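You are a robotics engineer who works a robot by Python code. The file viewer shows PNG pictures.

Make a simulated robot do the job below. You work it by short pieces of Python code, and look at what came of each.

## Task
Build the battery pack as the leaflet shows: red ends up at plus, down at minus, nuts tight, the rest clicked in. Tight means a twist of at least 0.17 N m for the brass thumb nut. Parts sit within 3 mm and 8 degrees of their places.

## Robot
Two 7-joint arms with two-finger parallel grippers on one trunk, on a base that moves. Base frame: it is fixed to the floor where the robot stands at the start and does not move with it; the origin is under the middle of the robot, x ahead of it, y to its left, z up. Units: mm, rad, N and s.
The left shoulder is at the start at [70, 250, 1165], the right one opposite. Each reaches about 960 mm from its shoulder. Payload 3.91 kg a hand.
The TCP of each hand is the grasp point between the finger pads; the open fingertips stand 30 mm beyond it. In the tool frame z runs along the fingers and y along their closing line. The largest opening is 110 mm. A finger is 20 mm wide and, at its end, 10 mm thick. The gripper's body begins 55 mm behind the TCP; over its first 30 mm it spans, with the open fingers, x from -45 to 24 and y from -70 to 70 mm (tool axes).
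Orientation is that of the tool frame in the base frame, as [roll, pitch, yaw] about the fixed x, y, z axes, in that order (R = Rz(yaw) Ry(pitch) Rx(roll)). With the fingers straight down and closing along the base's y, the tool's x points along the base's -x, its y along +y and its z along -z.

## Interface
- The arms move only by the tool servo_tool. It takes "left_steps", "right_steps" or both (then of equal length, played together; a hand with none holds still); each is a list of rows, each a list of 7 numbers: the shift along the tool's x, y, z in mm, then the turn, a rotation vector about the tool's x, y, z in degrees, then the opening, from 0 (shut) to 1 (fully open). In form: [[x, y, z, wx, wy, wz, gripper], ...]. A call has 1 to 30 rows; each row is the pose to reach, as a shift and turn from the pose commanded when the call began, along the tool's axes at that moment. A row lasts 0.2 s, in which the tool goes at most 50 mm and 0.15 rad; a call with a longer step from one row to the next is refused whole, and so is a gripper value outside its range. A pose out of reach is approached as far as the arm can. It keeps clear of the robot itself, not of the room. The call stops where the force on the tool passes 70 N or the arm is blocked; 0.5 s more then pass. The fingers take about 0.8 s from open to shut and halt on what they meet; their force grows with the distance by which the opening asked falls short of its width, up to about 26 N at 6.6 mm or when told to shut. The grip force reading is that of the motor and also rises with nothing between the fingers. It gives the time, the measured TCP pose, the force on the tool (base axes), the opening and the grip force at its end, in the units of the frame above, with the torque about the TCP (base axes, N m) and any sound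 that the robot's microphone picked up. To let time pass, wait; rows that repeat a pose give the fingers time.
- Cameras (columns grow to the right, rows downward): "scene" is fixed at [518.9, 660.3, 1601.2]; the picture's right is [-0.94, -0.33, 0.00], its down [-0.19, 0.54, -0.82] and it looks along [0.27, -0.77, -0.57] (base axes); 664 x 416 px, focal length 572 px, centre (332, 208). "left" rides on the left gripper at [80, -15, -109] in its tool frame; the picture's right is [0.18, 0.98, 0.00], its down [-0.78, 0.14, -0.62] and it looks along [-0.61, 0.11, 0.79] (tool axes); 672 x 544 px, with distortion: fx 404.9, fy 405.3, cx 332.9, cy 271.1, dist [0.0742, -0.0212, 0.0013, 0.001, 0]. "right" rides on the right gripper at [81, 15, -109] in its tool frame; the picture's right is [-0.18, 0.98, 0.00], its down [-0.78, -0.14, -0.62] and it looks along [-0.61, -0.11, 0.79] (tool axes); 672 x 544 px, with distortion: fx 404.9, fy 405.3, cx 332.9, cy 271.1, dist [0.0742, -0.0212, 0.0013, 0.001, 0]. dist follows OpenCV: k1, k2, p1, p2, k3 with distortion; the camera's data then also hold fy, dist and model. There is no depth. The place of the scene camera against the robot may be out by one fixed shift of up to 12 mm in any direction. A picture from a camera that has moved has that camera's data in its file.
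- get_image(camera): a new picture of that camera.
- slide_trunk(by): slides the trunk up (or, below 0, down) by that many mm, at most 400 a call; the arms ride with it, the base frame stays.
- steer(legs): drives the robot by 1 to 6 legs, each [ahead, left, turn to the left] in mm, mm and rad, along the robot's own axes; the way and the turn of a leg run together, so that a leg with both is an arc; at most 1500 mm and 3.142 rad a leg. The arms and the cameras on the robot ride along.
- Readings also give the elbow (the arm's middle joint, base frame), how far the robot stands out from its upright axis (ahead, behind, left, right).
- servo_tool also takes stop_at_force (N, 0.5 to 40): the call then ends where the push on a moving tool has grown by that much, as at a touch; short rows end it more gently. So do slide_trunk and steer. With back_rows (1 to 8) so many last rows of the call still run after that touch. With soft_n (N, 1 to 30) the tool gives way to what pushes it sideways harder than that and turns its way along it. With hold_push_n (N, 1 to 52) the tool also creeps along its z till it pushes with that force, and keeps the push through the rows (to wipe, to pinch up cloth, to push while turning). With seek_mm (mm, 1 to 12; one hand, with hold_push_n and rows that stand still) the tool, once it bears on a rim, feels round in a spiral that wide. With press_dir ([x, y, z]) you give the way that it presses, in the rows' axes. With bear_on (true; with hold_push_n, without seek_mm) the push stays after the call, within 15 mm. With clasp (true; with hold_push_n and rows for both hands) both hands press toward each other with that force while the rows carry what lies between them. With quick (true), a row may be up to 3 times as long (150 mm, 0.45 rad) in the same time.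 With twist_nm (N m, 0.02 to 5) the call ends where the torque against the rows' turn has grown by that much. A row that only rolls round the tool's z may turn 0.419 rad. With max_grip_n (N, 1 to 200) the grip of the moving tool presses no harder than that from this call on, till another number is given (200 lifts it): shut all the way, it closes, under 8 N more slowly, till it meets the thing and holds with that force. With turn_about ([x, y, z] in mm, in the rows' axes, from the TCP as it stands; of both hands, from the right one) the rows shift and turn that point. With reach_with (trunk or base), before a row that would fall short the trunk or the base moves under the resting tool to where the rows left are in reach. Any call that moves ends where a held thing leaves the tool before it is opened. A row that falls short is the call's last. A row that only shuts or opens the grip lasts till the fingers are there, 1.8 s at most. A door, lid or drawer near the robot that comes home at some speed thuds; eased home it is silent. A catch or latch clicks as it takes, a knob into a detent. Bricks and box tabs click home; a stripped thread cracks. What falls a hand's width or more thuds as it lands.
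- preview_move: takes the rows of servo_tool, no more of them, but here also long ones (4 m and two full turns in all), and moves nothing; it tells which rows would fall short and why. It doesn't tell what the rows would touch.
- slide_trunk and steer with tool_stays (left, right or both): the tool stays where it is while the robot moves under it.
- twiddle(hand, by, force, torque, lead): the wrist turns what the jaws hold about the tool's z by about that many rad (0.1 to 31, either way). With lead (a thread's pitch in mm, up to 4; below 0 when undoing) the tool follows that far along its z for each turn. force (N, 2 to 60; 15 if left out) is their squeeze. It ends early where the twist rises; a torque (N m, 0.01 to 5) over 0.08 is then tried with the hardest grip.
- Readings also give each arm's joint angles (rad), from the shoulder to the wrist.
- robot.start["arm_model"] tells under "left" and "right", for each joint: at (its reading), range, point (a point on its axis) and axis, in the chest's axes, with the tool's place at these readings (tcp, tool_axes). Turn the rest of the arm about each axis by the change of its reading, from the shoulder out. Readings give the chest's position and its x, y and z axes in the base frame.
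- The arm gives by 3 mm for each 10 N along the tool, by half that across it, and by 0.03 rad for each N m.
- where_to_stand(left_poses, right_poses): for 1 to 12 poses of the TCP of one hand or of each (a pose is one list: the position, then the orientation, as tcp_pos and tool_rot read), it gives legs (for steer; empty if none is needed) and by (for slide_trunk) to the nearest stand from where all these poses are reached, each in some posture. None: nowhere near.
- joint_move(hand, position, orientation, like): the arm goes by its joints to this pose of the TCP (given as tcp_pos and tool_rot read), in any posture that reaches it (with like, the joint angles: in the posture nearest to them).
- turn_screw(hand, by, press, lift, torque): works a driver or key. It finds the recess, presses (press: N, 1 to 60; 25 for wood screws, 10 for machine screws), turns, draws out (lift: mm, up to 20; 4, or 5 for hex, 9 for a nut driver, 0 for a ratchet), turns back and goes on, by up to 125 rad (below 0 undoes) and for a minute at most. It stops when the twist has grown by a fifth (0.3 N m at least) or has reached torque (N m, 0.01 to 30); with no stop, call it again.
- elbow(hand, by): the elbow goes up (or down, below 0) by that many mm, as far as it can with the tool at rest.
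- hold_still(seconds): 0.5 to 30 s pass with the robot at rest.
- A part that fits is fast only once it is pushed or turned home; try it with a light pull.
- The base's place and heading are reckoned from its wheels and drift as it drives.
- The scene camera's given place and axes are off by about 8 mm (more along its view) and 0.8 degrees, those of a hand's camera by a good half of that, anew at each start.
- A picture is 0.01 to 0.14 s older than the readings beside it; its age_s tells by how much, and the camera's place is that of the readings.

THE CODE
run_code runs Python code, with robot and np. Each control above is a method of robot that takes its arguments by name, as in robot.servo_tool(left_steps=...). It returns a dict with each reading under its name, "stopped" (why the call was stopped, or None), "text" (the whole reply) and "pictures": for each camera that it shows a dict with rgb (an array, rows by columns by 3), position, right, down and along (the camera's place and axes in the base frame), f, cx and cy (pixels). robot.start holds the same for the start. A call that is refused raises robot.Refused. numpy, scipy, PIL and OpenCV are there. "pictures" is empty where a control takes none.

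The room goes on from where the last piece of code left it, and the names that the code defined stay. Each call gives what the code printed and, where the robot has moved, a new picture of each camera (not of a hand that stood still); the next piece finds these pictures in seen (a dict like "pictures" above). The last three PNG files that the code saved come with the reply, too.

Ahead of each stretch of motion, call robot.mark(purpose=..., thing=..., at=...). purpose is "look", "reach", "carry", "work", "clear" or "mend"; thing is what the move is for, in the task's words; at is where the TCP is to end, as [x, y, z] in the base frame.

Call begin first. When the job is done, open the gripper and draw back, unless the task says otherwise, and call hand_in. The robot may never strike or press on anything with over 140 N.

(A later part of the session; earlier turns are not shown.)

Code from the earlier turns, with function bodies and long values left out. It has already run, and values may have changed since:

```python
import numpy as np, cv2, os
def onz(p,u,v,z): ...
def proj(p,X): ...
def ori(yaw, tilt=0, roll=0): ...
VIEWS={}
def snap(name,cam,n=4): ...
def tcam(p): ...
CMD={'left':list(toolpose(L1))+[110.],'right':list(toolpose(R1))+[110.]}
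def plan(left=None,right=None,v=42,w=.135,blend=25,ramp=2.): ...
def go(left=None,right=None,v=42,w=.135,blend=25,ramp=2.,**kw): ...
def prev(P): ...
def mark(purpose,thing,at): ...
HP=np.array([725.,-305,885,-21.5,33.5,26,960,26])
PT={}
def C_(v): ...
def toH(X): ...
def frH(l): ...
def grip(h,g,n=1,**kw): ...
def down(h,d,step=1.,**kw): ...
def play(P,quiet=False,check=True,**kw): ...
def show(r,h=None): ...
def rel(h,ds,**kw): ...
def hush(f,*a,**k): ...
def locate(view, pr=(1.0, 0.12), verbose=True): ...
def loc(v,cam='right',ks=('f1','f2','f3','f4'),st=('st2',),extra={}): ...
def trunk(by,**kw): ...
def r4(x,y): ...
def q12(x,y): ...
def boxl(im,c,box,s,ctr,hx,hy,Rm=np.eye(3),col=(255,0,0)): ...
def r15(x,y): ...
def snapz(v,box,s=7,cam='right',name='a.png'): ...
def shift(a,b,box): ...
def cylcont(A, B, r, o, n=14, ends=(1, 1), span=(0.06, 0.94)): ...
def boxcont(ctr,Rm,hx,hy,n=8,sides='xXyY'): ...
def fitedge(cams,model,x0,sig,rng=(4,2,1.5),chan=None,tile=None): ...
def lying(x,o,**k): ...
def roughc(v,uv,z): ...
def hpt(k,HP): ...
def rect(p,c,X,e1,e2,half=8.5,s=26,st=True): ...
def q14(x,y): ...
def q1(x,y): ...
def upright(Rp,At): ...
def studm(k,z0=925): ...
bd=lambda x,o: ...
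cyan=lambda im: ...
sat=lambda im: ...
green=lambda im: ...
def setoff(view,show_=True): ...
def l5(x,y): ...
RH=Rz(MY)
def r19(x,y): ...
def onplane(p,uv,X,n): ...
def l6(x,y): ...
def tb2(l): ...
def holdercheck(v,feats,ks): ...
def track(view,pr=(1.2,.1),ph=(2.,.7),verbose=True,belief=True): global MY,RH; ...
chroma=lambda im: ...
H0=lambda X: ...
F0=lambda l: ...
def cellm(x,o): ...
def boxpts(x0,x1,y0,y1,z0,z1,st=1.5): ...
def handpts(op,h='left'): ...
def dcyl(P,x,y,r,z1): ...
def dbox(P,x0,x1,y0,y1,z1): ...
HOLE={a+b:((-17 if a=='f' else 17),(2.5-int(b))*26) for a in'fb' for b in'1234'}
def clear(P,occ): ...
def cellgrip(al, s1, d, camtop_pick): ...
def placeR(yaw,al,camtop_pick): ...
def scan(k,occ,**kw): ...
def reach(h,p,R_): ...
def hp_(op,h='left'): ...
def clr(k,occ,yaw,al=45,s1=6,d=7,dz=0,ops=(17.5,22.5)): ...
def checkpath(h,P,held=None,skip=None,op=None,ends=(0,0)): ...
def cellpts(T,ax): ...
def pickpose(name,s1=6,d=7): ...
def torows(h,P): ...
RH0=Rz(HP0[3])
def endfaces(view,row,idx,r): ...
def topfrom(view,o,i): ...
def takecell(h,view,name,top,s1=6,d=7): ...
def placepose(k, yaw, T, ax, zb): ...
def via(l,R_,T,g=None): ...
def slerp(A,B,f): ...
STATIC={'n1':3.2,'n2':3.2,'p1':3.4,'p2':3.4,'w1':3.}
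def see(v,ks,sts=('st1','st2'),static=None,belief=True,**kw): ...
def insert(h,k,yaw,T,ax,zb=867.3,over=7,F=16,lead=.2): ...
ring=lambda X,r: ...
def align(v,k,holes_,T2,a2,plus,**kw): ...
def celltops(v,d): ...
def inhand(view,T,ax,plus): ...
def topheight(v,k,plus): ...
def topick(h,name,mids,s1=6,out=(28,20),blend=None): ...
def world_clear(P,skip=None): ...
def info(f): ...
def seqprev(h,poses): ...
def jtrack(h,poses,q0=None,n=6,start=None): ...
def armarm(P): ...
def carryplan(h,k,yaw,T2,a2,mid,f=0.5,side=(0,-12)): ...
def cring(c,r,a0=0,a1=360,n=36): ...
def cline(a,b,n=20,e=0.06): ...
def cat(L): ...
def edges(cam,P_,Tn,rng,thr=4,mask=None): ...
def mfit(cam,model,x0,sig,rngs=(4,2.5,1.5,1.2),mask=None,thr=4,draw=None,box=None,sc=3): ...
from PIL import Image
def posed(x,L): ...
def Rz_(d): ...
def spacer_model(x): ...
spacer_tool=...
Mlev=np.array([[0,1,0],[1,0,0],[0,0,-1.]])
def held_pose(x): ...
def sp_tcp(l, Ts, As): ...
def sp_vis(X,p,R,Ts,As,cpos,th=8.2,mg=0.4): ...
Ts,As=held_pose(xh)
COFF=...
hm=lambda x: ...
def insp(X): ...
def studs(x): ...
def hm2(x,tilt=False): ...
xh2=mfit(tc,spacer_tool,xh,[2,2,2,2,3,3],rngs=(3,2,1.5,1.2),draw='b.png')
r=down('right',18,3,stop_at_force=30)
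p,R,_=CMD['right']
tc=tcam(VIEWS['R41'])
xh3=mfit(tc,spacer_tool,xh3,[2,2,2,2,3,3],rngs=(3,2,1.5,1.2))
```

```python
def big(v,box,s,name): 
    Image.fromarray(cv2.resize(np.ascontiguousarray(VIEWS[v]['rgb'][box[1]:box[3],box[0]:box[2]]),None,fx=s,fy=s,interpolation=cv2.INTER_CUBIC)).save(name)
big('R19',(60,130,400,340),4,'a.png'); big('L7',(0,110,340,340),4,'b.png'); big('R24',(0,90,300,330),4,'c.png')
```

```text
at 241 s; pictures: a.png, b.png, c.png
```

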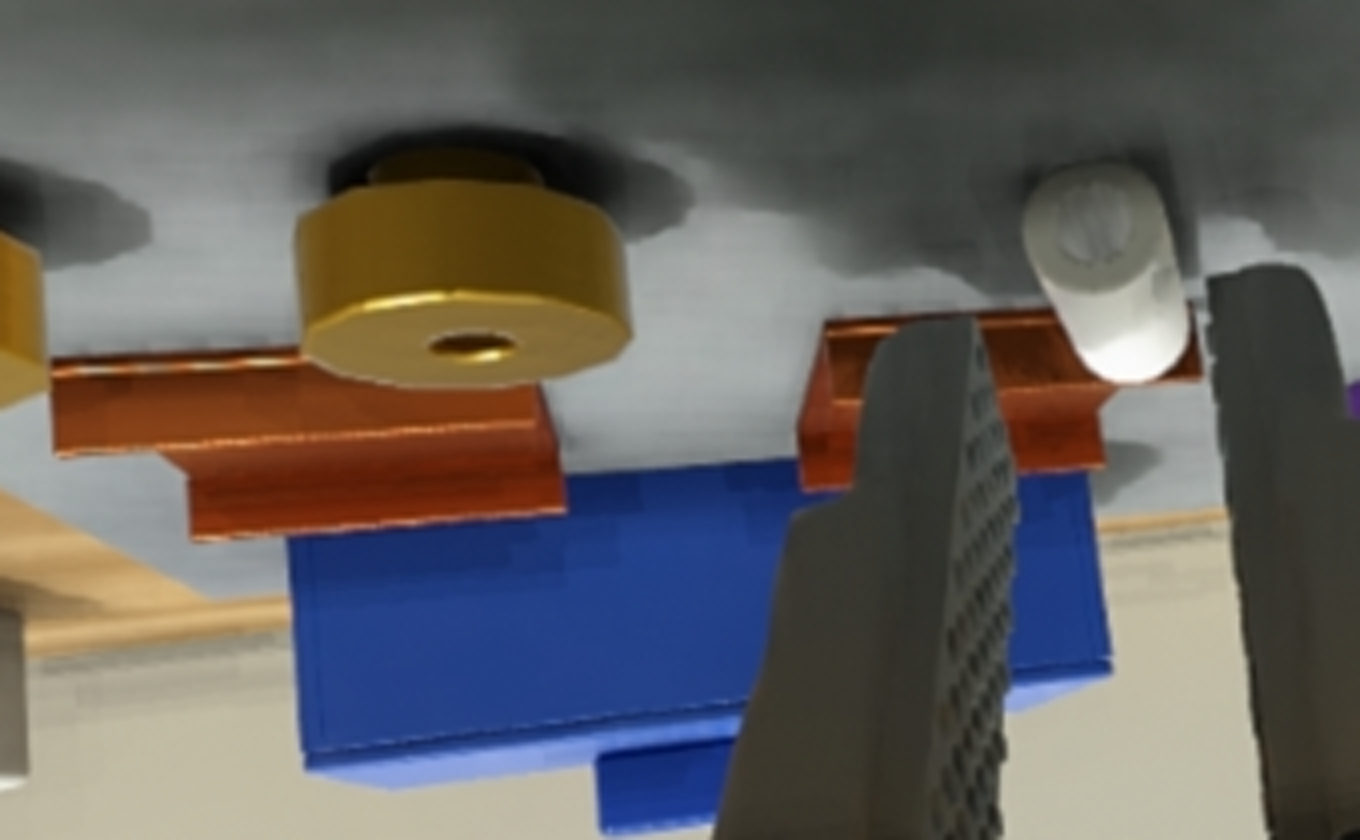

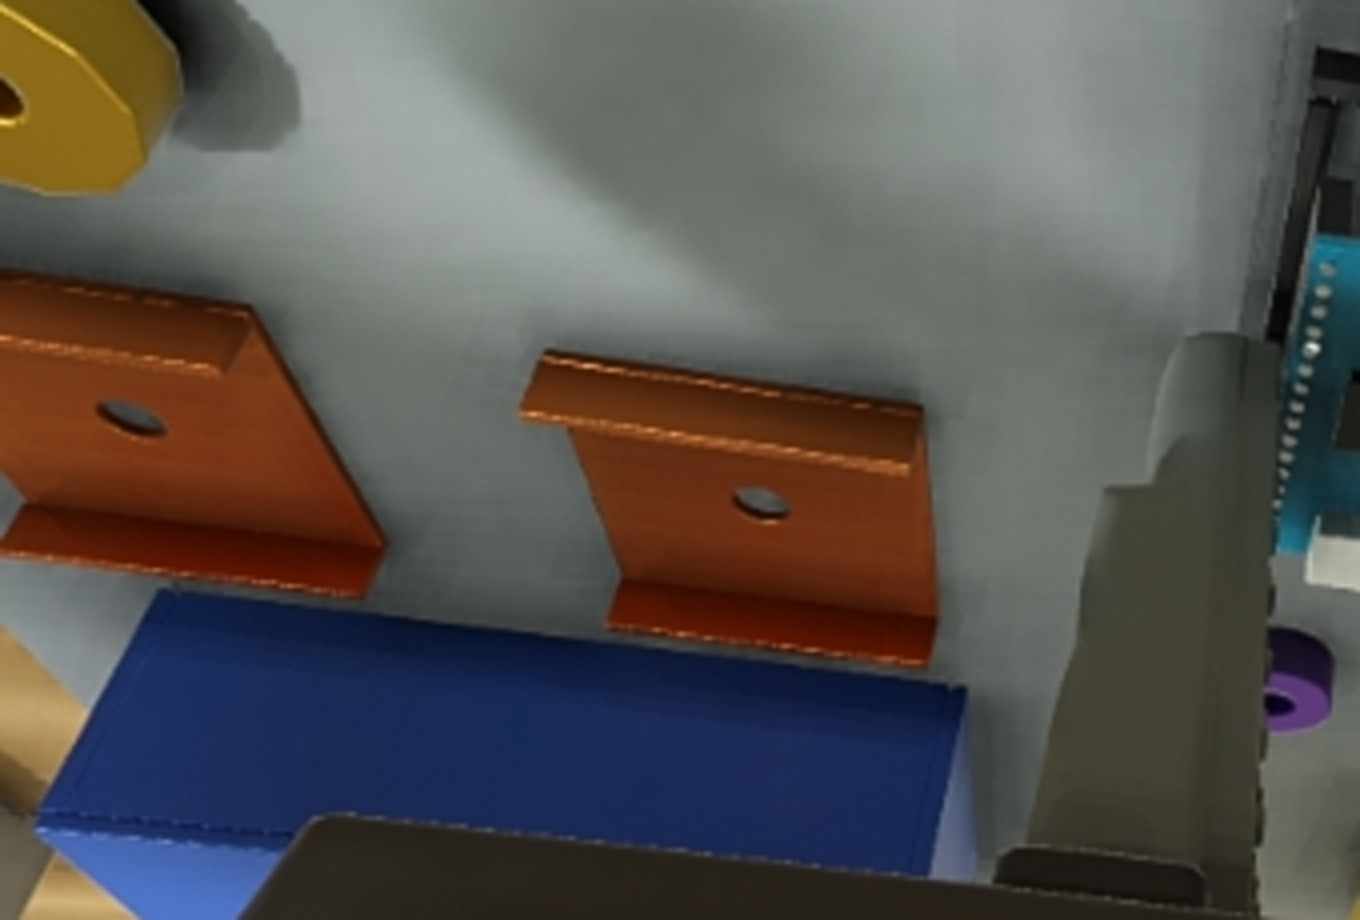

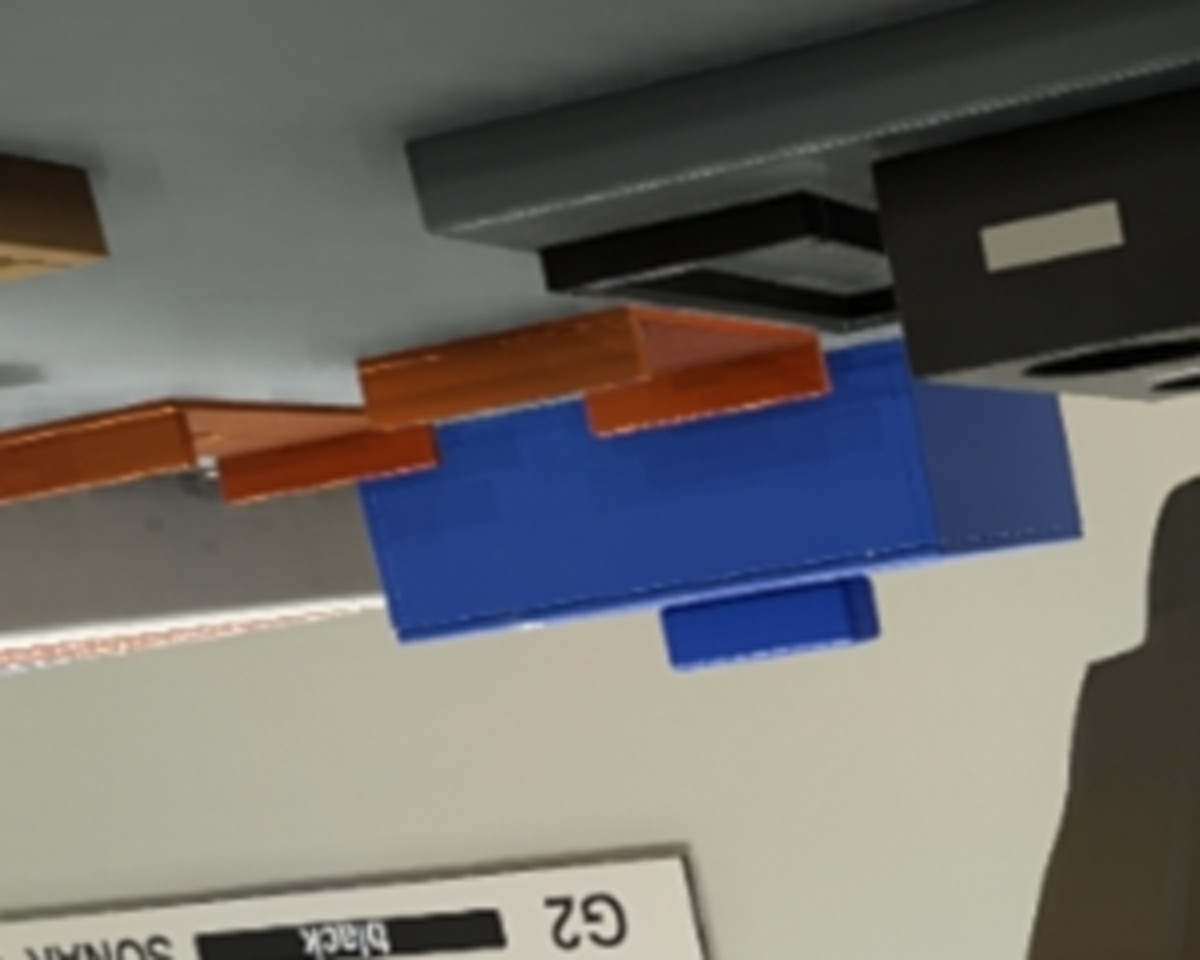

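```python
c=C_('L7'); px=lambda u,v_:((u+0.5)/4-0.5,110+(v_+0.5)/4-0.5)
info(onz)
for nm,pts,z in (('p1 near bottom',[(545,350),(922,405)],858),('p1 far inner bottom',[(620,580),(938,618)],859.5),('p2 near',[(248,305)],858),('p2 far',[(386,547),(25,505)],859.5),('cover',[(162,590),(967,686)],858)):
    for q in pts: print(nm,H0(np.ravel(onz(c,px(*q),z))))
for z in(866,868,869,870):
    print(z,[np.round(H0(np.ravel(onz(c,px(*q),z)))[:2],1) for q in [(520,415),(910,472),(606,628),(929,665)]])
print(H0(PT['p1']),H0(PT['p2']))
```

```text
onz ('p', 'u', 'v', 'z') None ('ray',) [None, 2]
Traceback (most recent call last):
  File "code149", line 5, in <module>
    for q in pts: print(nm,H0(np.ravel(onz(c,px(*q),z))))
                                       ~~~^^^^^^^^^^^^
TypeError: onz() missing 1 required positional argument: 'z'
at 241 s; pictures: none, as the robot has not moved
```

```python
for nm,pts,z in (('p1 near bottom',[(545,350),(922,405)],858),('p1 far inner bottom',[(620,580),(938,618)],859.5),('p2 near',[(248,305)],858),('p2 far',[(386,547),(25,505)],859.5),('cover',[(162,590),(967,686)],858)):
    for q in pts: print(nm,H0(np.ravel(onz(c,*px(*q),z))))
for z in(866,868,869,870):
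    print(z,[np.round(H0(np.ravel(onz(c,*px(*q),z)))[:2],1) for q in [(520,415),(910,472),(606,628),(929,665)]])
print(H0(PT['p1']),H0(PT['p2']))
```

```text
p1 near bottom [  43.05 -172.11  858.  ]
p1 near bottom [  43.32 -128.6   858.  ]
p1 far inner bottom [  90.06 -173.    859.5 ]
p1 far inner bottom [  89.8  -128.71  859.5 ]
p2 near [  42.62 -203.91  858.  ]
p2 far [  88.89 -203.39  859.5 ]
p2 far [  89.39 -248.05  859.5 ]
cover [ 110.71 -240.89  858.  ]
cover [ 111.51 -125.51  858.  ]
866 [array([  45.7, -173.2]), array([  46.5, -128.8]), array([  92.8, -173.7]), array([  92.5, -129. ])]
868 [array([  43. , -171.9]), array([  43.8, -128.3]), array([  89.3, -172.4]), array([  89. , -128.4])]
869 [array([  41.7, -171.3]), array([  42.4, -128. ]), array([  87.6, -171.7]), array([  87.3, -128.2])]
870 [array([  40.3, -170.7]), array([  41.1, -127.7]), array([  85.9, -171.1]), array([  85.6, -127.9])]
[  65.07 -150.    860.19] [  65.12 -224.85  859.79]
at 241 s; pictures: none, as the robot has not moved
```

```python
tc=tcam(VIEWS['R38']); im=cv2.resize(np.ascontiguousarray(VIEWS['R38']['rgb'][170:350,400:560]),None,fx=6,fy=6,interpolation=cv2.INTER_CUBIC)
def ln(im,cam,A,B,box,s,col):
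    u=proj(cam,np.linspace(A,B,12)); u=((u-np.array(box[:2])+0.5)*s-0.5).astype(np.int32); cv2.polylines(im,[u],False,col,1,cv2.LINE_AA)
for t in(0,10,14,16,18,20): ln(im,tc,(10,29.85+t,31),(10,29.85+t,-40),(400,170),6,(255,0,255) if t in(0,10,20) else (0,255,255))
for z in(30,5,-5,-15): ln(im,tc,(10,29.85,z),(10,52,z),(400,170),6,(255,255,0))
Image.fromarray(im).save('a.png')
```

```text
at 241 s; pictures: a.png
```

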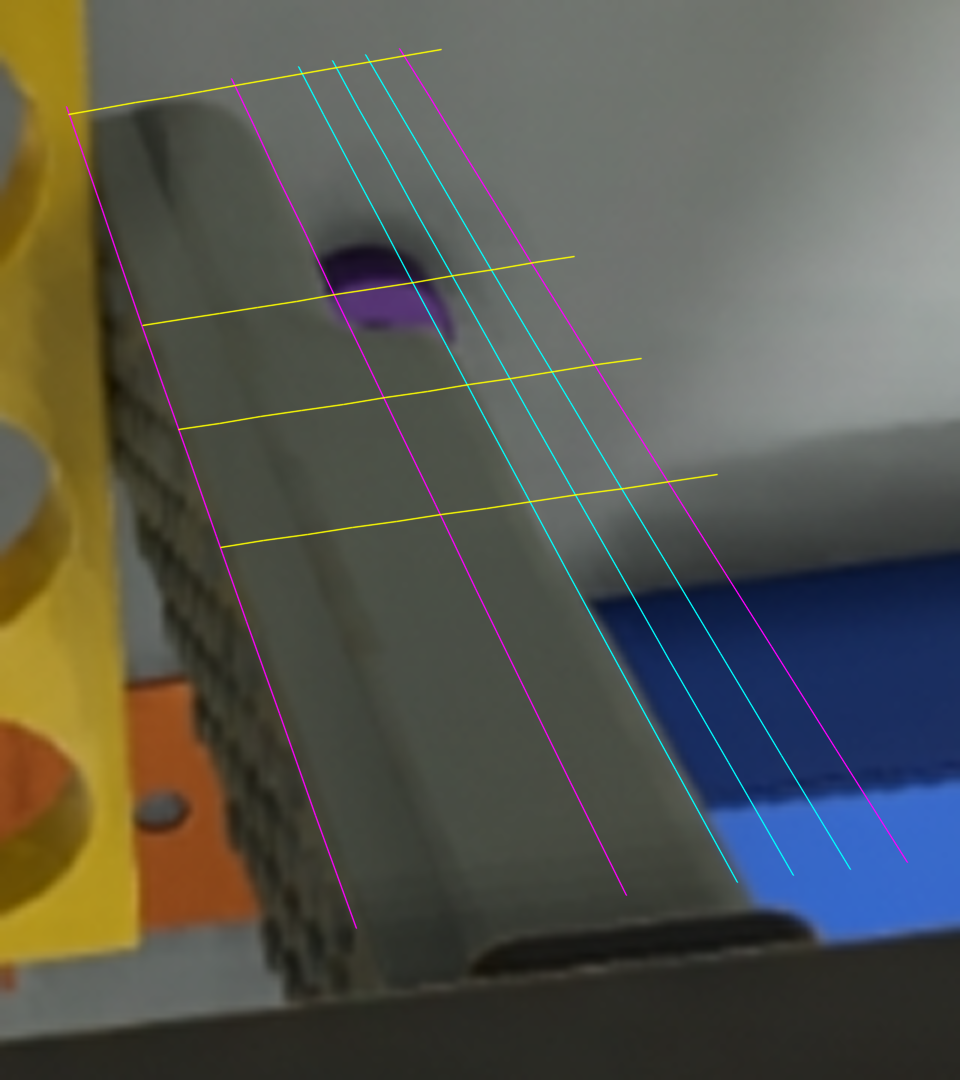

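```python
p,R,_=CMD['right']; Rg=ori(HP[3]-90)
mark('clear','spacer',p+[0,0,30]); grip('right',72,quiet=True)
hov=F0((64.5,-150,913.))
wp=[(frH((0,-6,972)),Rg,72),(frH((12,-75,990)),Rg,68),(F0((61,-146,955.)),Rg,56),(hov,Rg,56)]
P=plan(right=wp,blend=20); checkpath('right',P); prev(P)
mark('reach','copper plate',hov); r=play(P)
snap('R42','right')
def plate_L(w=23.7,l=22,hl=8.5,rh=3.4,t=1.5):
    L=[cring((0,0,0),rh,n=30),cline((-w+t,l,0),(w-t,l,0),14),cline((-w+t,-l,0),(w-t,-l,0),14)]
    for s in(-1,1): L+=[cline((s*w,-l,hl),(s*w,l,hl),14)]
    return L
big('R42',(200,60,480,360),4,'a.png')
```

```text
8 rows; close: {('hand', 'holder'): (8.5, 2), ('hand', 'cover'): (6.5, 8)} leaflet to arm axis 337 q [ 1.4   0.39 -1.75  1.38 -1.68  1.3  -0.52] 0.0
every row is in reach
right cmd [ 735.33 -466.    913.  ] read-cmd [-0.73  1.5  -1.7 ] [0.23 0.25 0.03]
 t 243.8  chest z 1269.7
  right [734.6, -464.5, 911.3] F [-0.2, 0.0, -0.3] T [0.01, 0.01, 0.03] op 56.2 g 0.2 q [ 1.4   0.39 -1.74  1.39 -1.69  1.31 -0.51]
at 244 s; pictures: scene, right, a.png
```

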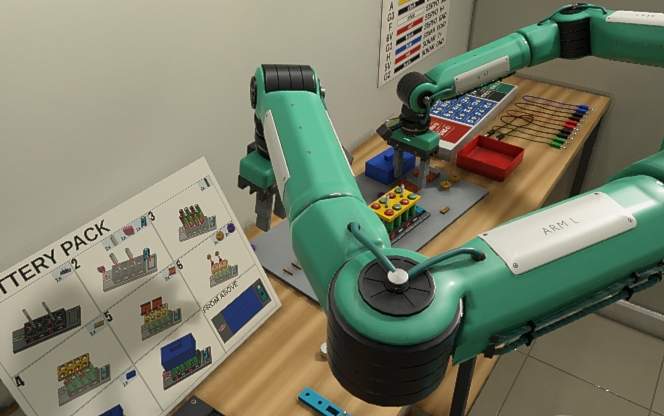

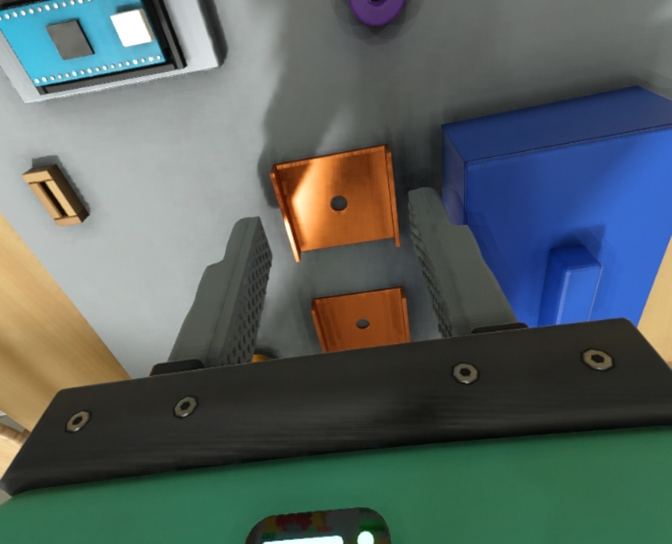

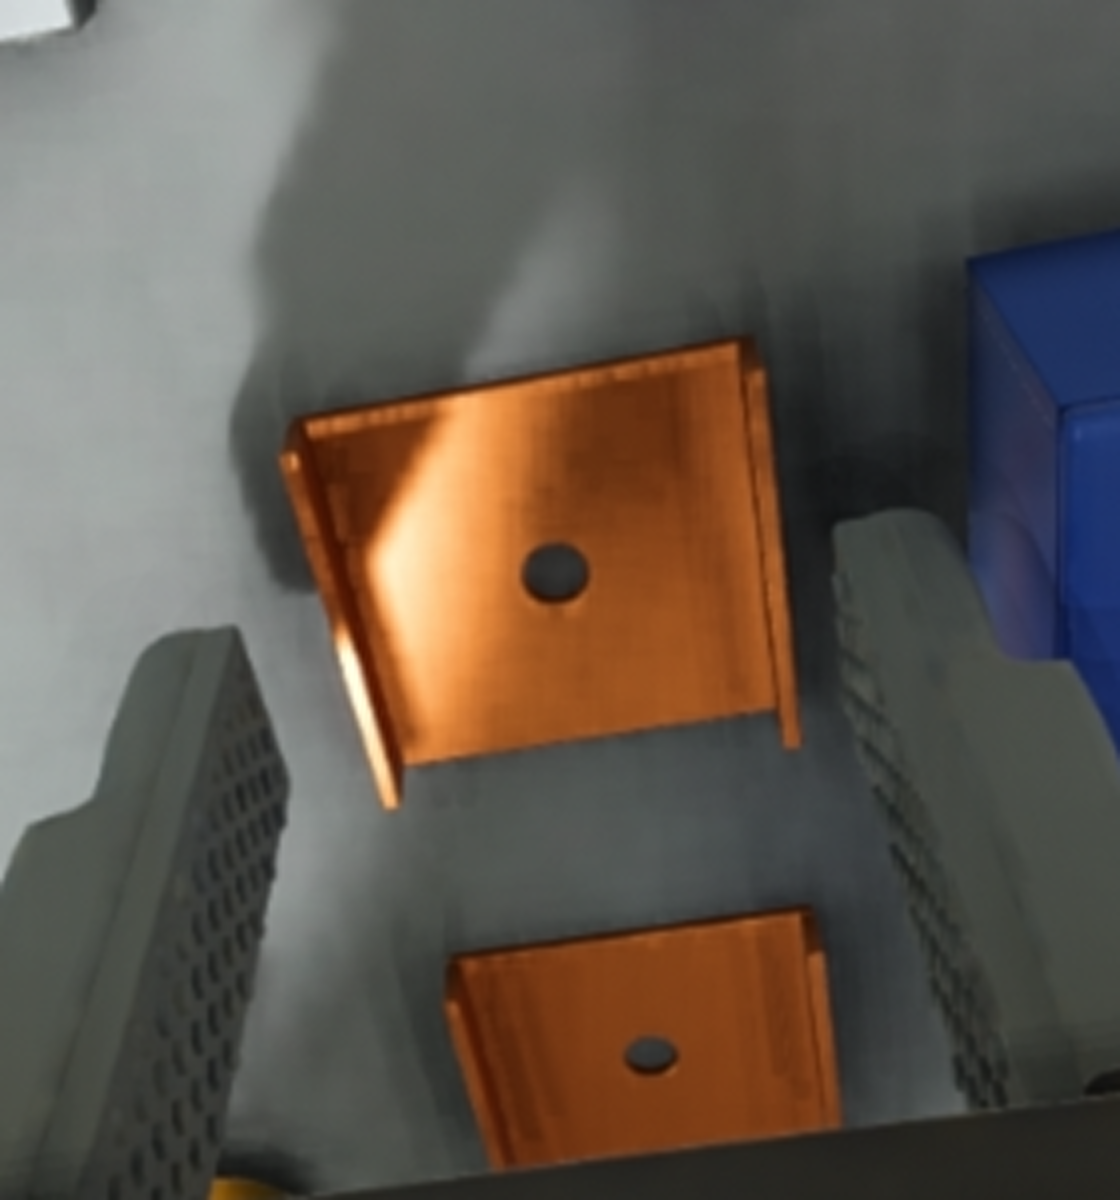

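```python
def plate_L(w,l,hl,rh,t=1.5,near=True):
    L=[cring((0,0,0),rh,15,165,12),cring((0,0,-t),rh,200,340,12),cline((-w+2,l,-t),(w-2,l,-t),14),cline((-w+2.5,-l,0),(w-2.5,-l,0),14)]
    for s in(-1,1): L+=[cline((s*w,-l,hl),(s*w,l,hl),16),cline((s*w,-l,hl),(s*(w-1.8),-l,hl),3,0.3)]
    return L
cam=C_('R42')
def two(x):
    A=posed(np.r_[x[:4],0,0],plate_L(*x[4:8])); c2=np.r_[x[:3]]+RH0@np.array([0.05,-74.85,0])
    L=plate_L(*x[4:8]); L=[L[0],L[1],L[2],(L[4][0][9:],L[4][1][9:]),(L[6][0][9:],L[6][1][9:])]
    return cat([A,posed(np.r_[c2,x[8],0,0],L)])
q=np.ravel(onz(cam,200+555.5/4,60+574/4,859.5)); print(q,PT['p1'])
xp=mfit(cam,two,[q[0],q[1],859.5,-21.7,23.7,22,8.5,3.5,-21.7],[2,2,2,2,2,1,2,0.5,2],rngs=(4,2.5,1.5,1.2),draw='a.png',sc=5); print(xp)
cb=np.ravel(onz(cam,200+968.5/4,60+260/4,xp[2]-1.5)); print('cover corner',RH0.T@(cb-xp[:3]))
```

```text
[ 733.48 -467.76  859.5 ] [ 735.86 -466.21  860.19]
fit n 142/142 med 0.13 px
[ 733.88 -466.7   861.79  -21.77   23.68   21.24    8.16    4.01  -21.59]
cover corner [44.68 24.88 -1.5 ]
at 244 s; pictures: a.png
```

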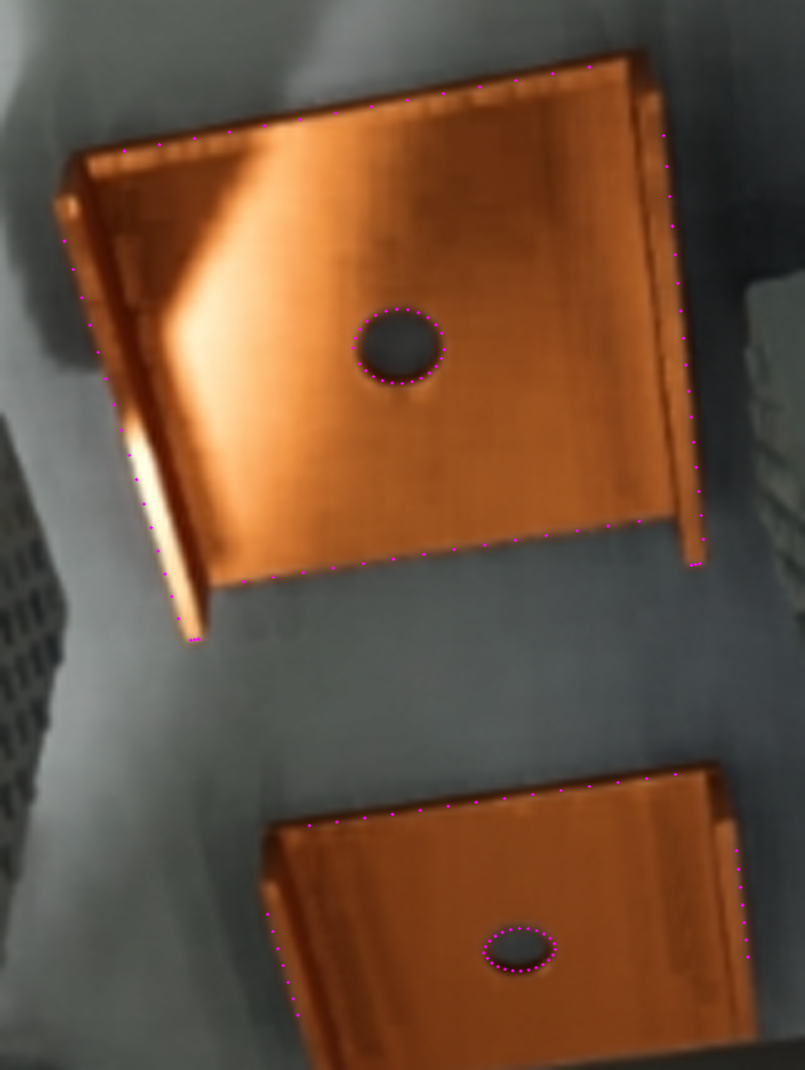

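```python
def plate_L(w,l,hl,rh,t=1.5):
    L=[cring((0,0,0),rh,15,165,12),cring((0,0,-t),rh,200,340,12),cline((-w+2,l,0),(w-2,l,0),14),cline((-w+2.5,-l,0),(w-2.5,-l,0),14)]
    for s in(-1,1): L+=[cline((s*w,-l,hl),(s*w,l,hl),16),cline((s*w,-l,hl),(s*(w-1.8),-l,hl),3,0.3)]
    return L
xp=mfit(cam,two,[733.6,-467.3,860.5,-21.7,24,22,8.5,4,-21.7],[2,2,2,2,2,1,2,0.5,2],rngs=(2,1.5,1.2),draw='a.png',sc=5); print(xp)
cb=np.ravel(onz(cam,200+968.5/4,60+260/4,xp[2]-1.5)); print('cover corner',RH0.T@(cb-xp[:3]))
setoff('R42'); print(CMD['right'][0])
```

```text
fit n 138/142 med 0.26 px
[ 733.67 -466.98  860.77  -21.75   23.87   21.77    7.98    3.92  -21.56]
cover corner [44.97 24.84 -1.5 ]
moved belief right [-1.44  0.85 -1.75] [ 0.25  0.37 -0.03]
[ 733.9  -465.16  911.25]
at 244 s; pictures: a.png
```

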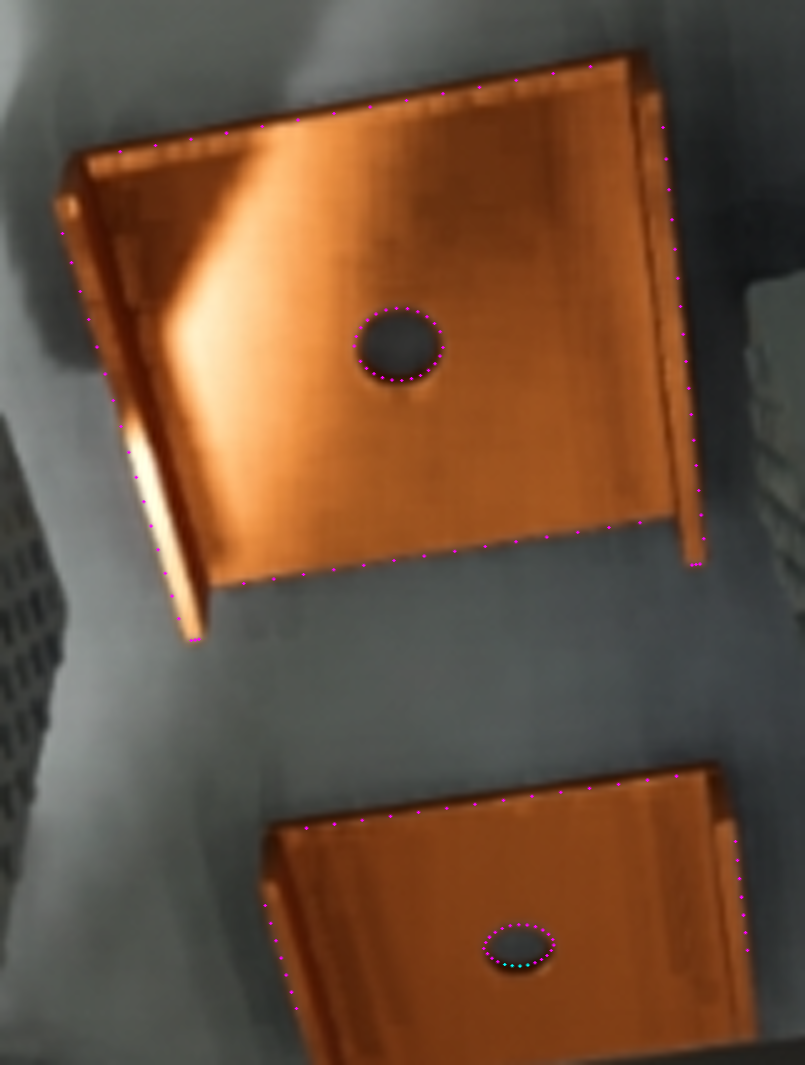

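```python
def plate_L(w,l,hl,rh,t=1.5):
    L=[cring((0,0,0),rh,0,180,12),cring((0,0,0),rh,190,350,12),cline((-w+2,l,0),(w-2,l,0),14),cline((-w+2.5,-l,0),(w-2.5,-l,0),14)]
    for s in(-1,1): L+=[cline((s*w,-l,hl),(s*w,l,hl),16),cline((s*w,-l,hl),(s*(w-1.8),-l,hl),3,0.3)]
    return L
xp=mfit(cam,two,xp,[2,2,2,2,2,1,2,0.5,2],rngs=(2,1.5,1.2),draw='a.png',sc=4); print(xp)
Rg=ori(xp[3]-90); tgt=np.array([xp[0],xp[1],xp[2]+0.8+31.3])
mark('reach','copper plate',tgt)
r=go(right=[(tgt+[0,0,11],Rg,56),(tgt,Rg,56)],v=6,blend=2,ramp=1,stop_at_force=3)
if not r['stopped']:
    r=grip('right',0,max_grip_n=7)
    snap('R43','right'); tc=tcam(VIEWS['R43'])
    PD=list(xp[4:8])
    def plate_tool(x):
        P_,Tn=posed(x,plate_L(*PD)); return P_@Mlev.T,Tn@Mlev.T
    xh=mfit(tc,plate_tool,[0,0,-32.1,0,0,0],[2,2,2,2,1,1],rngs=(3,2,1.5,1.2),draw='b.png',sc=4); print(xh)
```

```text
fit n 142/142 med 0.13 px
[ 733.69 -466.94  860.6   -21.77   23.85   21.7     8.27    3.7   -21.59]
right cmd [ 733.69 -466.94  892.7 ] read-cmd [2.11 2.24 0.3 ] [-0.08 -0.19  0.01]
 t 245.3  chest z 1269.7
  right [735.8, -464.7, 893.0] F [0.8, -0.5, -0.8] T [0.03, 0.0, 0.01] op 56.2 g 0.0 q [ 1.37  0.39 -1.75  1.38 -1.71  1.28 -0.51]
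right cmd [ 733.69 -466.94  892.7 ] read-cmd [2.11 1.74 0.4 ] [ 0.03 -0.23  0.01]
 t 247.0  chest z 1269.7
  right [735.8, -465.2, 893.1] F [-0.19, -0.25, 0.41] T [0.01, 0.06, -0.01] op 47.5 g 7.0 q [ 1.37  0.39 -1.75  1.37 -1.71  1.28 -0.51]
fit n 90/90 med 0.13 px
[ -0.21   0.15 -32.78   0.13  -0.4    0.34]
at 247 s; pictures: scene, right, a.png, b.png
```

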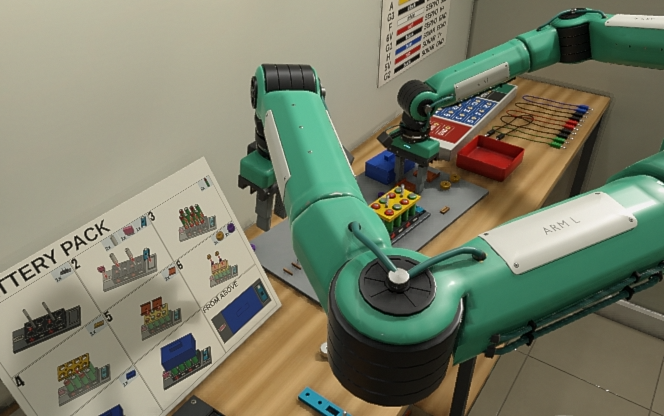

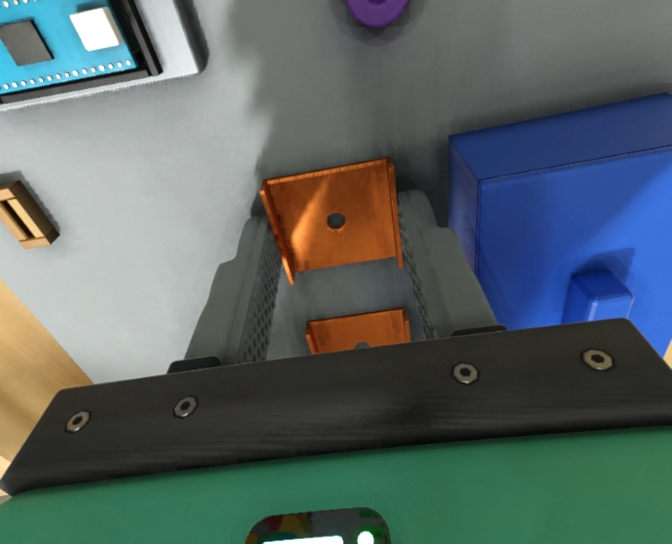

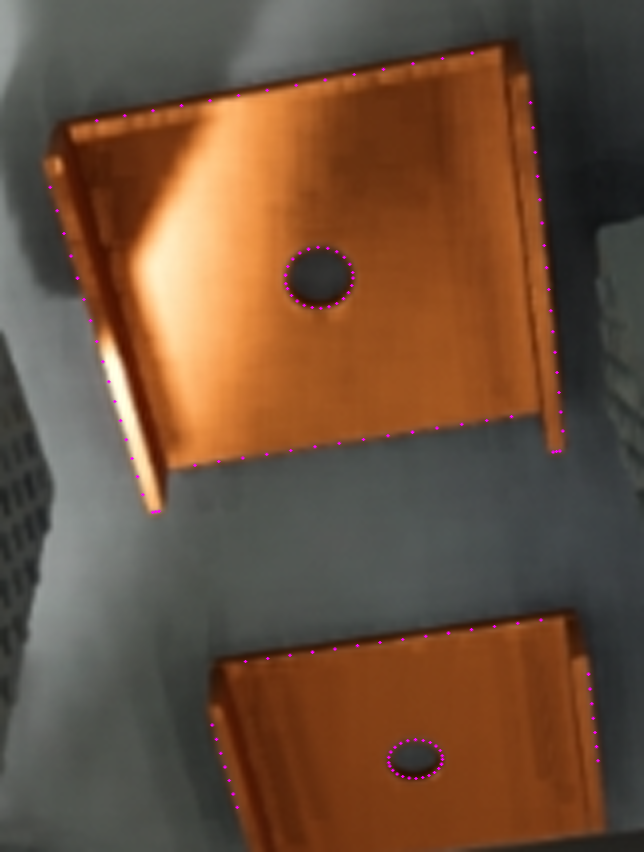

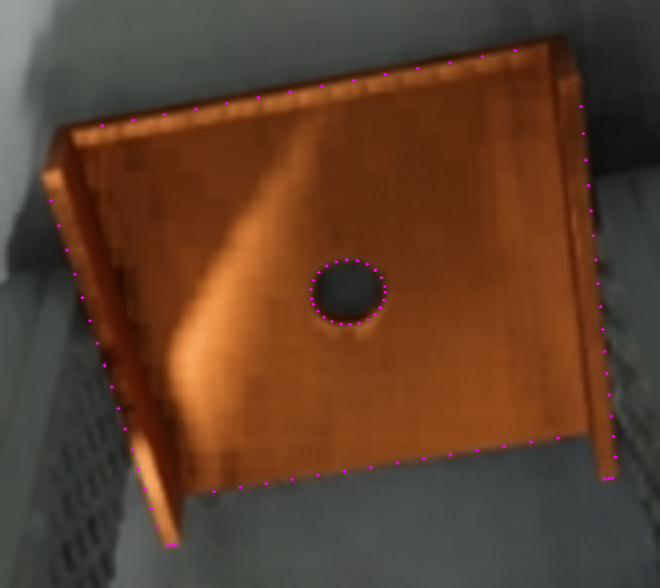

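```python
for k in('p1',): STATIC.pop(k,None)
Ts,As=held_pose(xh); p0,R0_,_=CMD['right']
ph,Rh=sp_tcp((0,26,963.5),Ts,As)
wp=[(p0+RH@np.array([-2,1,45]),R0_,0),(sp_tcp((38,-95,972),Ts,As)[0],Rh,0),(sp_tcp((5,10,976),Ts,As)[0],Rh,0),(ph,Rh,0)]
P=plan(right=wp,blend=20)
heldp=np.array([Ts+As@np.array([a,b,-1.5]) for a in np.linspace(-24,24,13) for b in np.linspace(-22,22,12)])
checkpath('right',P,held=heldp,op=48); prev(P)
mark('carry','copper plate',ph); r=play(P,max_grip_n=12)
snap('R44','right'); tc=tcam(VIEWS['R44'])
xh=mfit(tc,plate_tool,xh,[2,2,2,2,2,2],rngs=(3,2,1.5,1.2),draw='b.png',sc=4); print(xh)
```

```text
9 rows; close: {('hand', 'mat'): (8.4, 1), ('hand', 'cover'): (5.9, 1), ('held', 'holder'): (5.3, 9), ('held', 'mat'): (4.8, 1)} leaflet to arm axis 320 q [ 1.49  0.08 -1.68  1.38 -1.63  1.43 -0.23] 0.0
every row is in reach
right cmd [ 740.08 -276.2   996.28] read-cmd [ 0.82  1.6  -0.58] [-0.04 -0.27  0.1 ]
 t 249.3  chest z 1267.2
  right [740.9, -274.6, 995.7] F [-0.2, -0.3, -0.1] T [-0.02, -0.02, 0.03] op 47.4 g 9.7 q [ 1.5   0.08 -1.69  1.39 -1.63  1.43 -0.22]
fit n 85/90 med 0.20 px
[ -0.18   0.15 -32.63   0.3    0.18   0.19]
at 249 s; pictures: scene, right, b.png
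```

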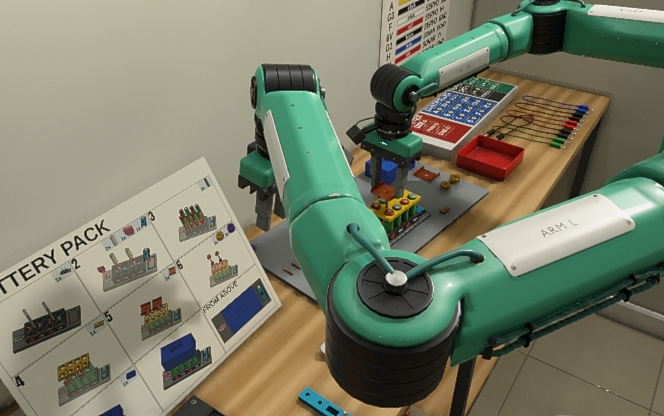

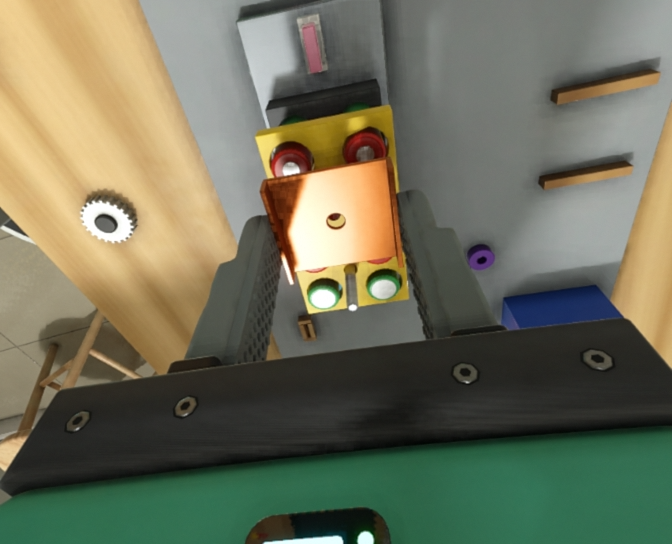

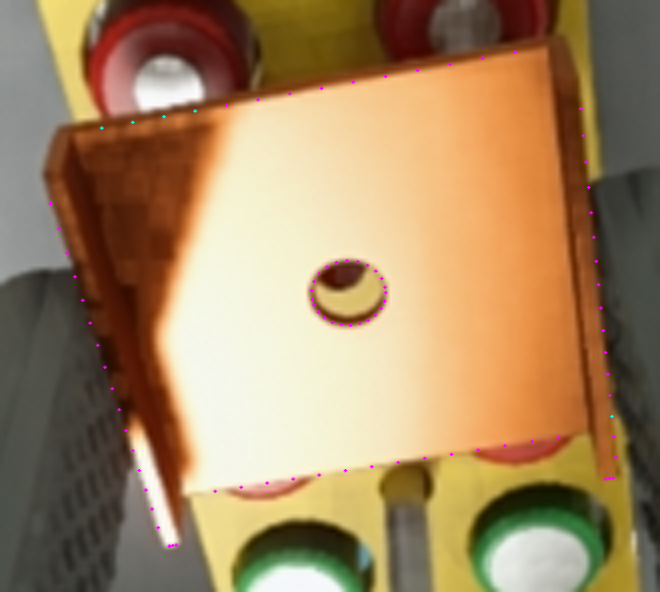

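```python
Ts,As=held_pose(xh); cam=C_('R44'); setoff('R44'); pv,Rv,_=CMD['right']
def plate_vis(X,mg=0.8):
    Xl=((np.array(X)-pv)@Rv-Ts)@As; cl=(tc['position']-Ts)@As
    def at(z): f=(z-cl[2])/(Xl[:,2]-cl[2]); return cl+(Xl-cl)*f[:,None]
    vis=np.ones(len(Xl),bool)
    for z in(0,-1.5):
        a=at(z); vis&=(np.abs(a[:,0])>24+mg)|(np.abs(a[:,1])>22+mg)|(np.hypot(a[:,0],a[:,1])<3.7-0.4)
    for z in np.arange(0,8.6,1.):
        a=at(z); vis&=~((np.abs(np.abs(a[:,0])-23)<1+mg)&(np.abs(a[:,1])<22+mg))
    for z in np.arange(2,88,2.):
        q=at(z); vis&=~((np.abs(q[:,1])<11)&(np.abs(q[:,0])>23)&(np.abs(q[:,0])<(35 if z<31 else 40)))
    return vis
def holder_L(x):
    # x[4:7] spacer offset, x[7] stud r, x[8] button r, x[9] disc r
    L=[cring((0,b,56.3),x[7],n=30) for b in(26,-26)]
    for k,(a,b) in COFF.items(): L.append(cring((HOLE[k][0]+a*0.7,HOLE[k][1]+b*0.7,32.3),x[8] if k[1] in '13' else x[9],n=16))
    S=[cline((-30,-53.9,0),(-30,53.9,0),40),cline((30,-53.9,0),(30,53.9,0),40),cline((-30,-53.9,0),(30,-53.9,0),20)]
    L.append(posed(np.r_[x[4],x[5],26.0,x[6],0,0],S))
    return cat(L)
def fit_holder(cam,visf,draw='b.png',sc=4,rngs=(5,3,1.5,1.2)):
    x0=np.array([HP[0],HP[1],900,HP[3],0,0,0,2.8,3.9,6.95]); f=lambda x: posed(np.r_[x[:4],0,0],[holder_L(x)])
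    x=x0
    for it in range(2):
        vis=visf(f(x)[0]); g=lambda x: tuple(a[vis] for a in f(x))
        x=mfit(cam,g,np.r_[x[:4],x0[4:]],[3,3,3,1,0.15,0.15,0.2,0.15,0.1,0.1],rngs=rngs if it==0 else (1.5,1.2),draw=draw,sc=sc)
    print(x); return x
xo=fit_holder(cam,plate_vis)
def studs(x): return np.array([insp(x[:3]+Rz_(x[3])@np.array([0,b,56.67])) for b in(26,-26)])
print(studs(xo))
```

```text
moved belief right [-0.22  0.56  0.29] [-0.1  -0.18  0.09]
fit n 137/145 med 0.28 px
fit n 131/148 med 0.17 px
[ 728.92 -299.83  900.21  -22.01    0.73   -0.51    0.15    2.82    3.81    6.96]
[[ -1.26  -0.94  -7.05]
 [ -1.65 -52.93  -6.54]]
at 249 s; pictures: b.png
```

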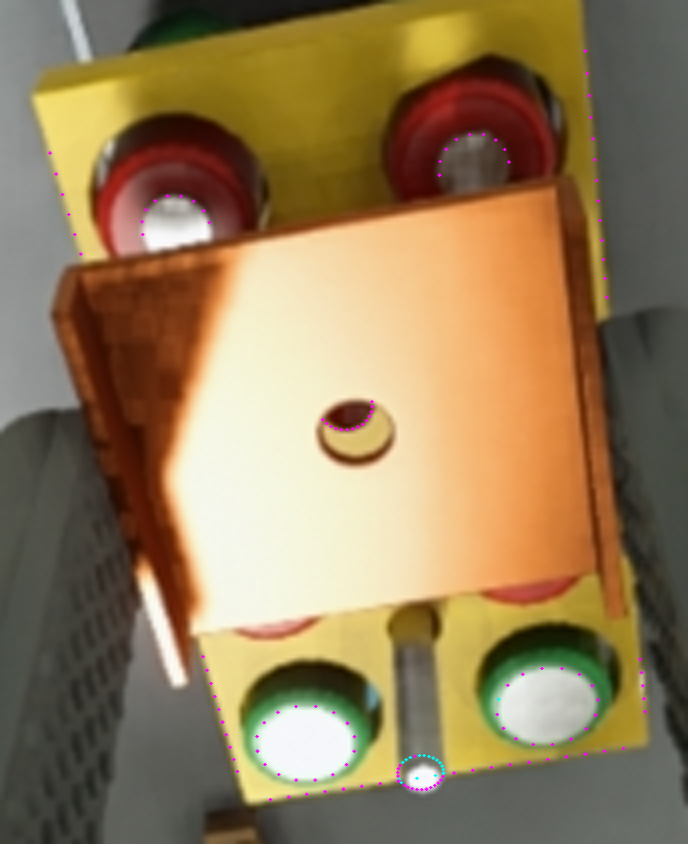

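```python
def adopt(h,xo):
    # re-express the hand's pose so that the fitted holder pose coincides with the stored one
    Rf=Rz_(xo[3]); p,R,g=CMD[h]; l=Rf.T@(p-np.array(xo[:3]))+[0,0,900]
    CMD[h][0]=frH(l); CMD[h][1]=RH@Rf.T@R
adopt('right',xo); p,R,_=CMD['right']; print(toH(p+R@Ts))
L=[(0,26,z) for z in (962.5,961.3,960,958.7,957.4,956,954,950,945,940.5,937.5,935.8,934.6,933.6,932.6,931.6)]
P={'right':[(*sp_tcp(l,Ts,As),0) for l in L]}
mark('carry','copper plate',P['right'][-1][0]); r=play(P,stop_at_force=3,check=False)
p,R,_=CMD['right']; print(r['stopped'],toH(p+R@Ts))
snap('R45','right'); tc=tcam(VIEWS['R45'])
xh2=mfit(tc,plate_tool,xh,[2,2,2,2,3,3],rngs=(3,2,1.5,1.2),draw='b.png',sc=4); print(xh2)
```

```text
[  1.21  26.88 963.74]
right cmd [ 740.25 -275.91  965.9 ] read-cmd [-0.55  0.31  0.  ] [ 0.06 -0.04 -0.19]
 t 252.8 STOP chest z 1267.2
  right [739.7, -275.6, 965.9] F [-1.3, -1.3, -0.7] T [-0.09, 0.06, 0.01] op 47.4 g 10.2 q [ 1.47  0.07 -1.72  1.36 -1.65  1.4  -0.22]
  > stopped in row 15 (right hand): the force on the tool changed by as much as was asked
stopped in row 15 (right hand): the force on the tool changed by as much as was asked; the commanded pose now lies on the row's line, as far along as the tool got [ -0.    26.   933.27]
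fit n 82/90 med 0.16 px
[ -0.21   0.17 -32.76   0.31   0.39   0.13]
at 253 s; pictures: scene, right, b.png
```

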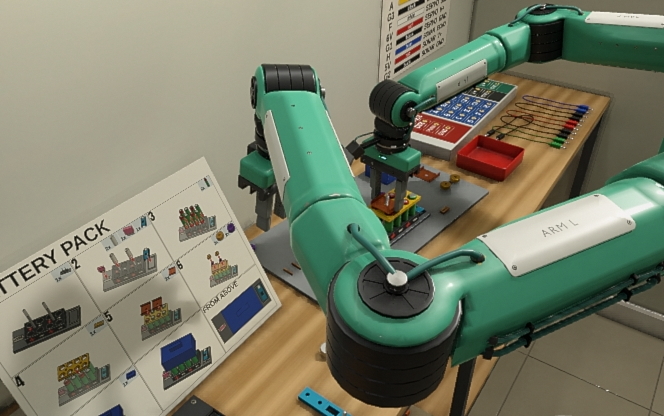

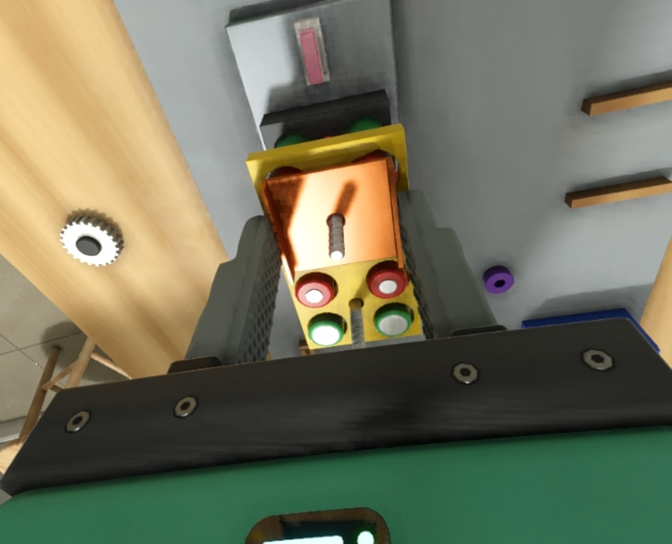

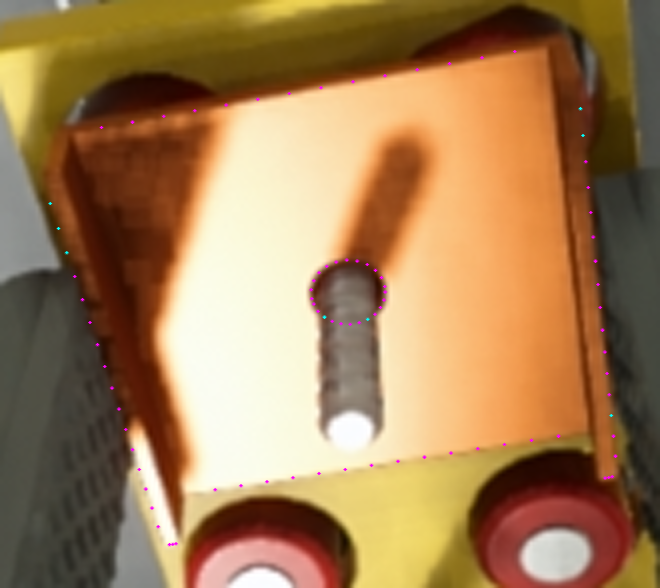

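```python
p,R,_=CMD['right']; Rg=ori(HP[3]-90+0.2)
mark('clear','copper plate',p+[0,0,30]); grip('right',57,quiet=True)
hov=F0((64.3,-224.8,912.))
wp=[(frH((0,22,995)),Rg,57),(frH((10,-60,1003)),Rg,57),(F0((58,-205,975.)),Rg,57),(F0((63,-224,940.)),Rg,57),(hov,Rg,57)]
P=plan(right=wp,blend=20); checkpath('right',P); prev(P)
mark('reach','copper plate',hov); r=play(P)
snap('R46','right'); cam=C_('R46')
xp=mfit(cam,lambda x:posed(np.r_[x,0,0],plate_L(*PD)),[PT['p2'][0]-1,PT['p2'][1],860,-21.6],[3,3,3,2],rngs=(7,4,2.5,1.5,1.2),draw='a.png',sc=4); print(xp)
```

```text
10 rows; close: {('hand', 'holder'): (8.3, 1), ('hand', 'cover'): (6.2, 10)} leaflet to arm axis 316 q [ 1.41  0.55 -1.75  1.46 -1.68  1.29 -0.6 ] 0.0
every row is in reach
right cmd [ 707.49 -535.43  912.  ] read-cmd [-0.99  1.33  0.2 ] [-0.23  0.05 -0.18]
 t 255.9  chest z 1267.6
  right [706.5, -534.1, 912.2] F [0.8, -0.6, 0.1] T [0.01, -0.01, 0.02] op 57.3 g 0.1 q [ 1.4   0.56 -1.74  1.48 -1.7   1.3  -0.58]
fit n 90/90 med 0.12 px
[ 706.65 -536.04  860.33  -21.78]
at 256 s; pictures: scene, right, a.png
```

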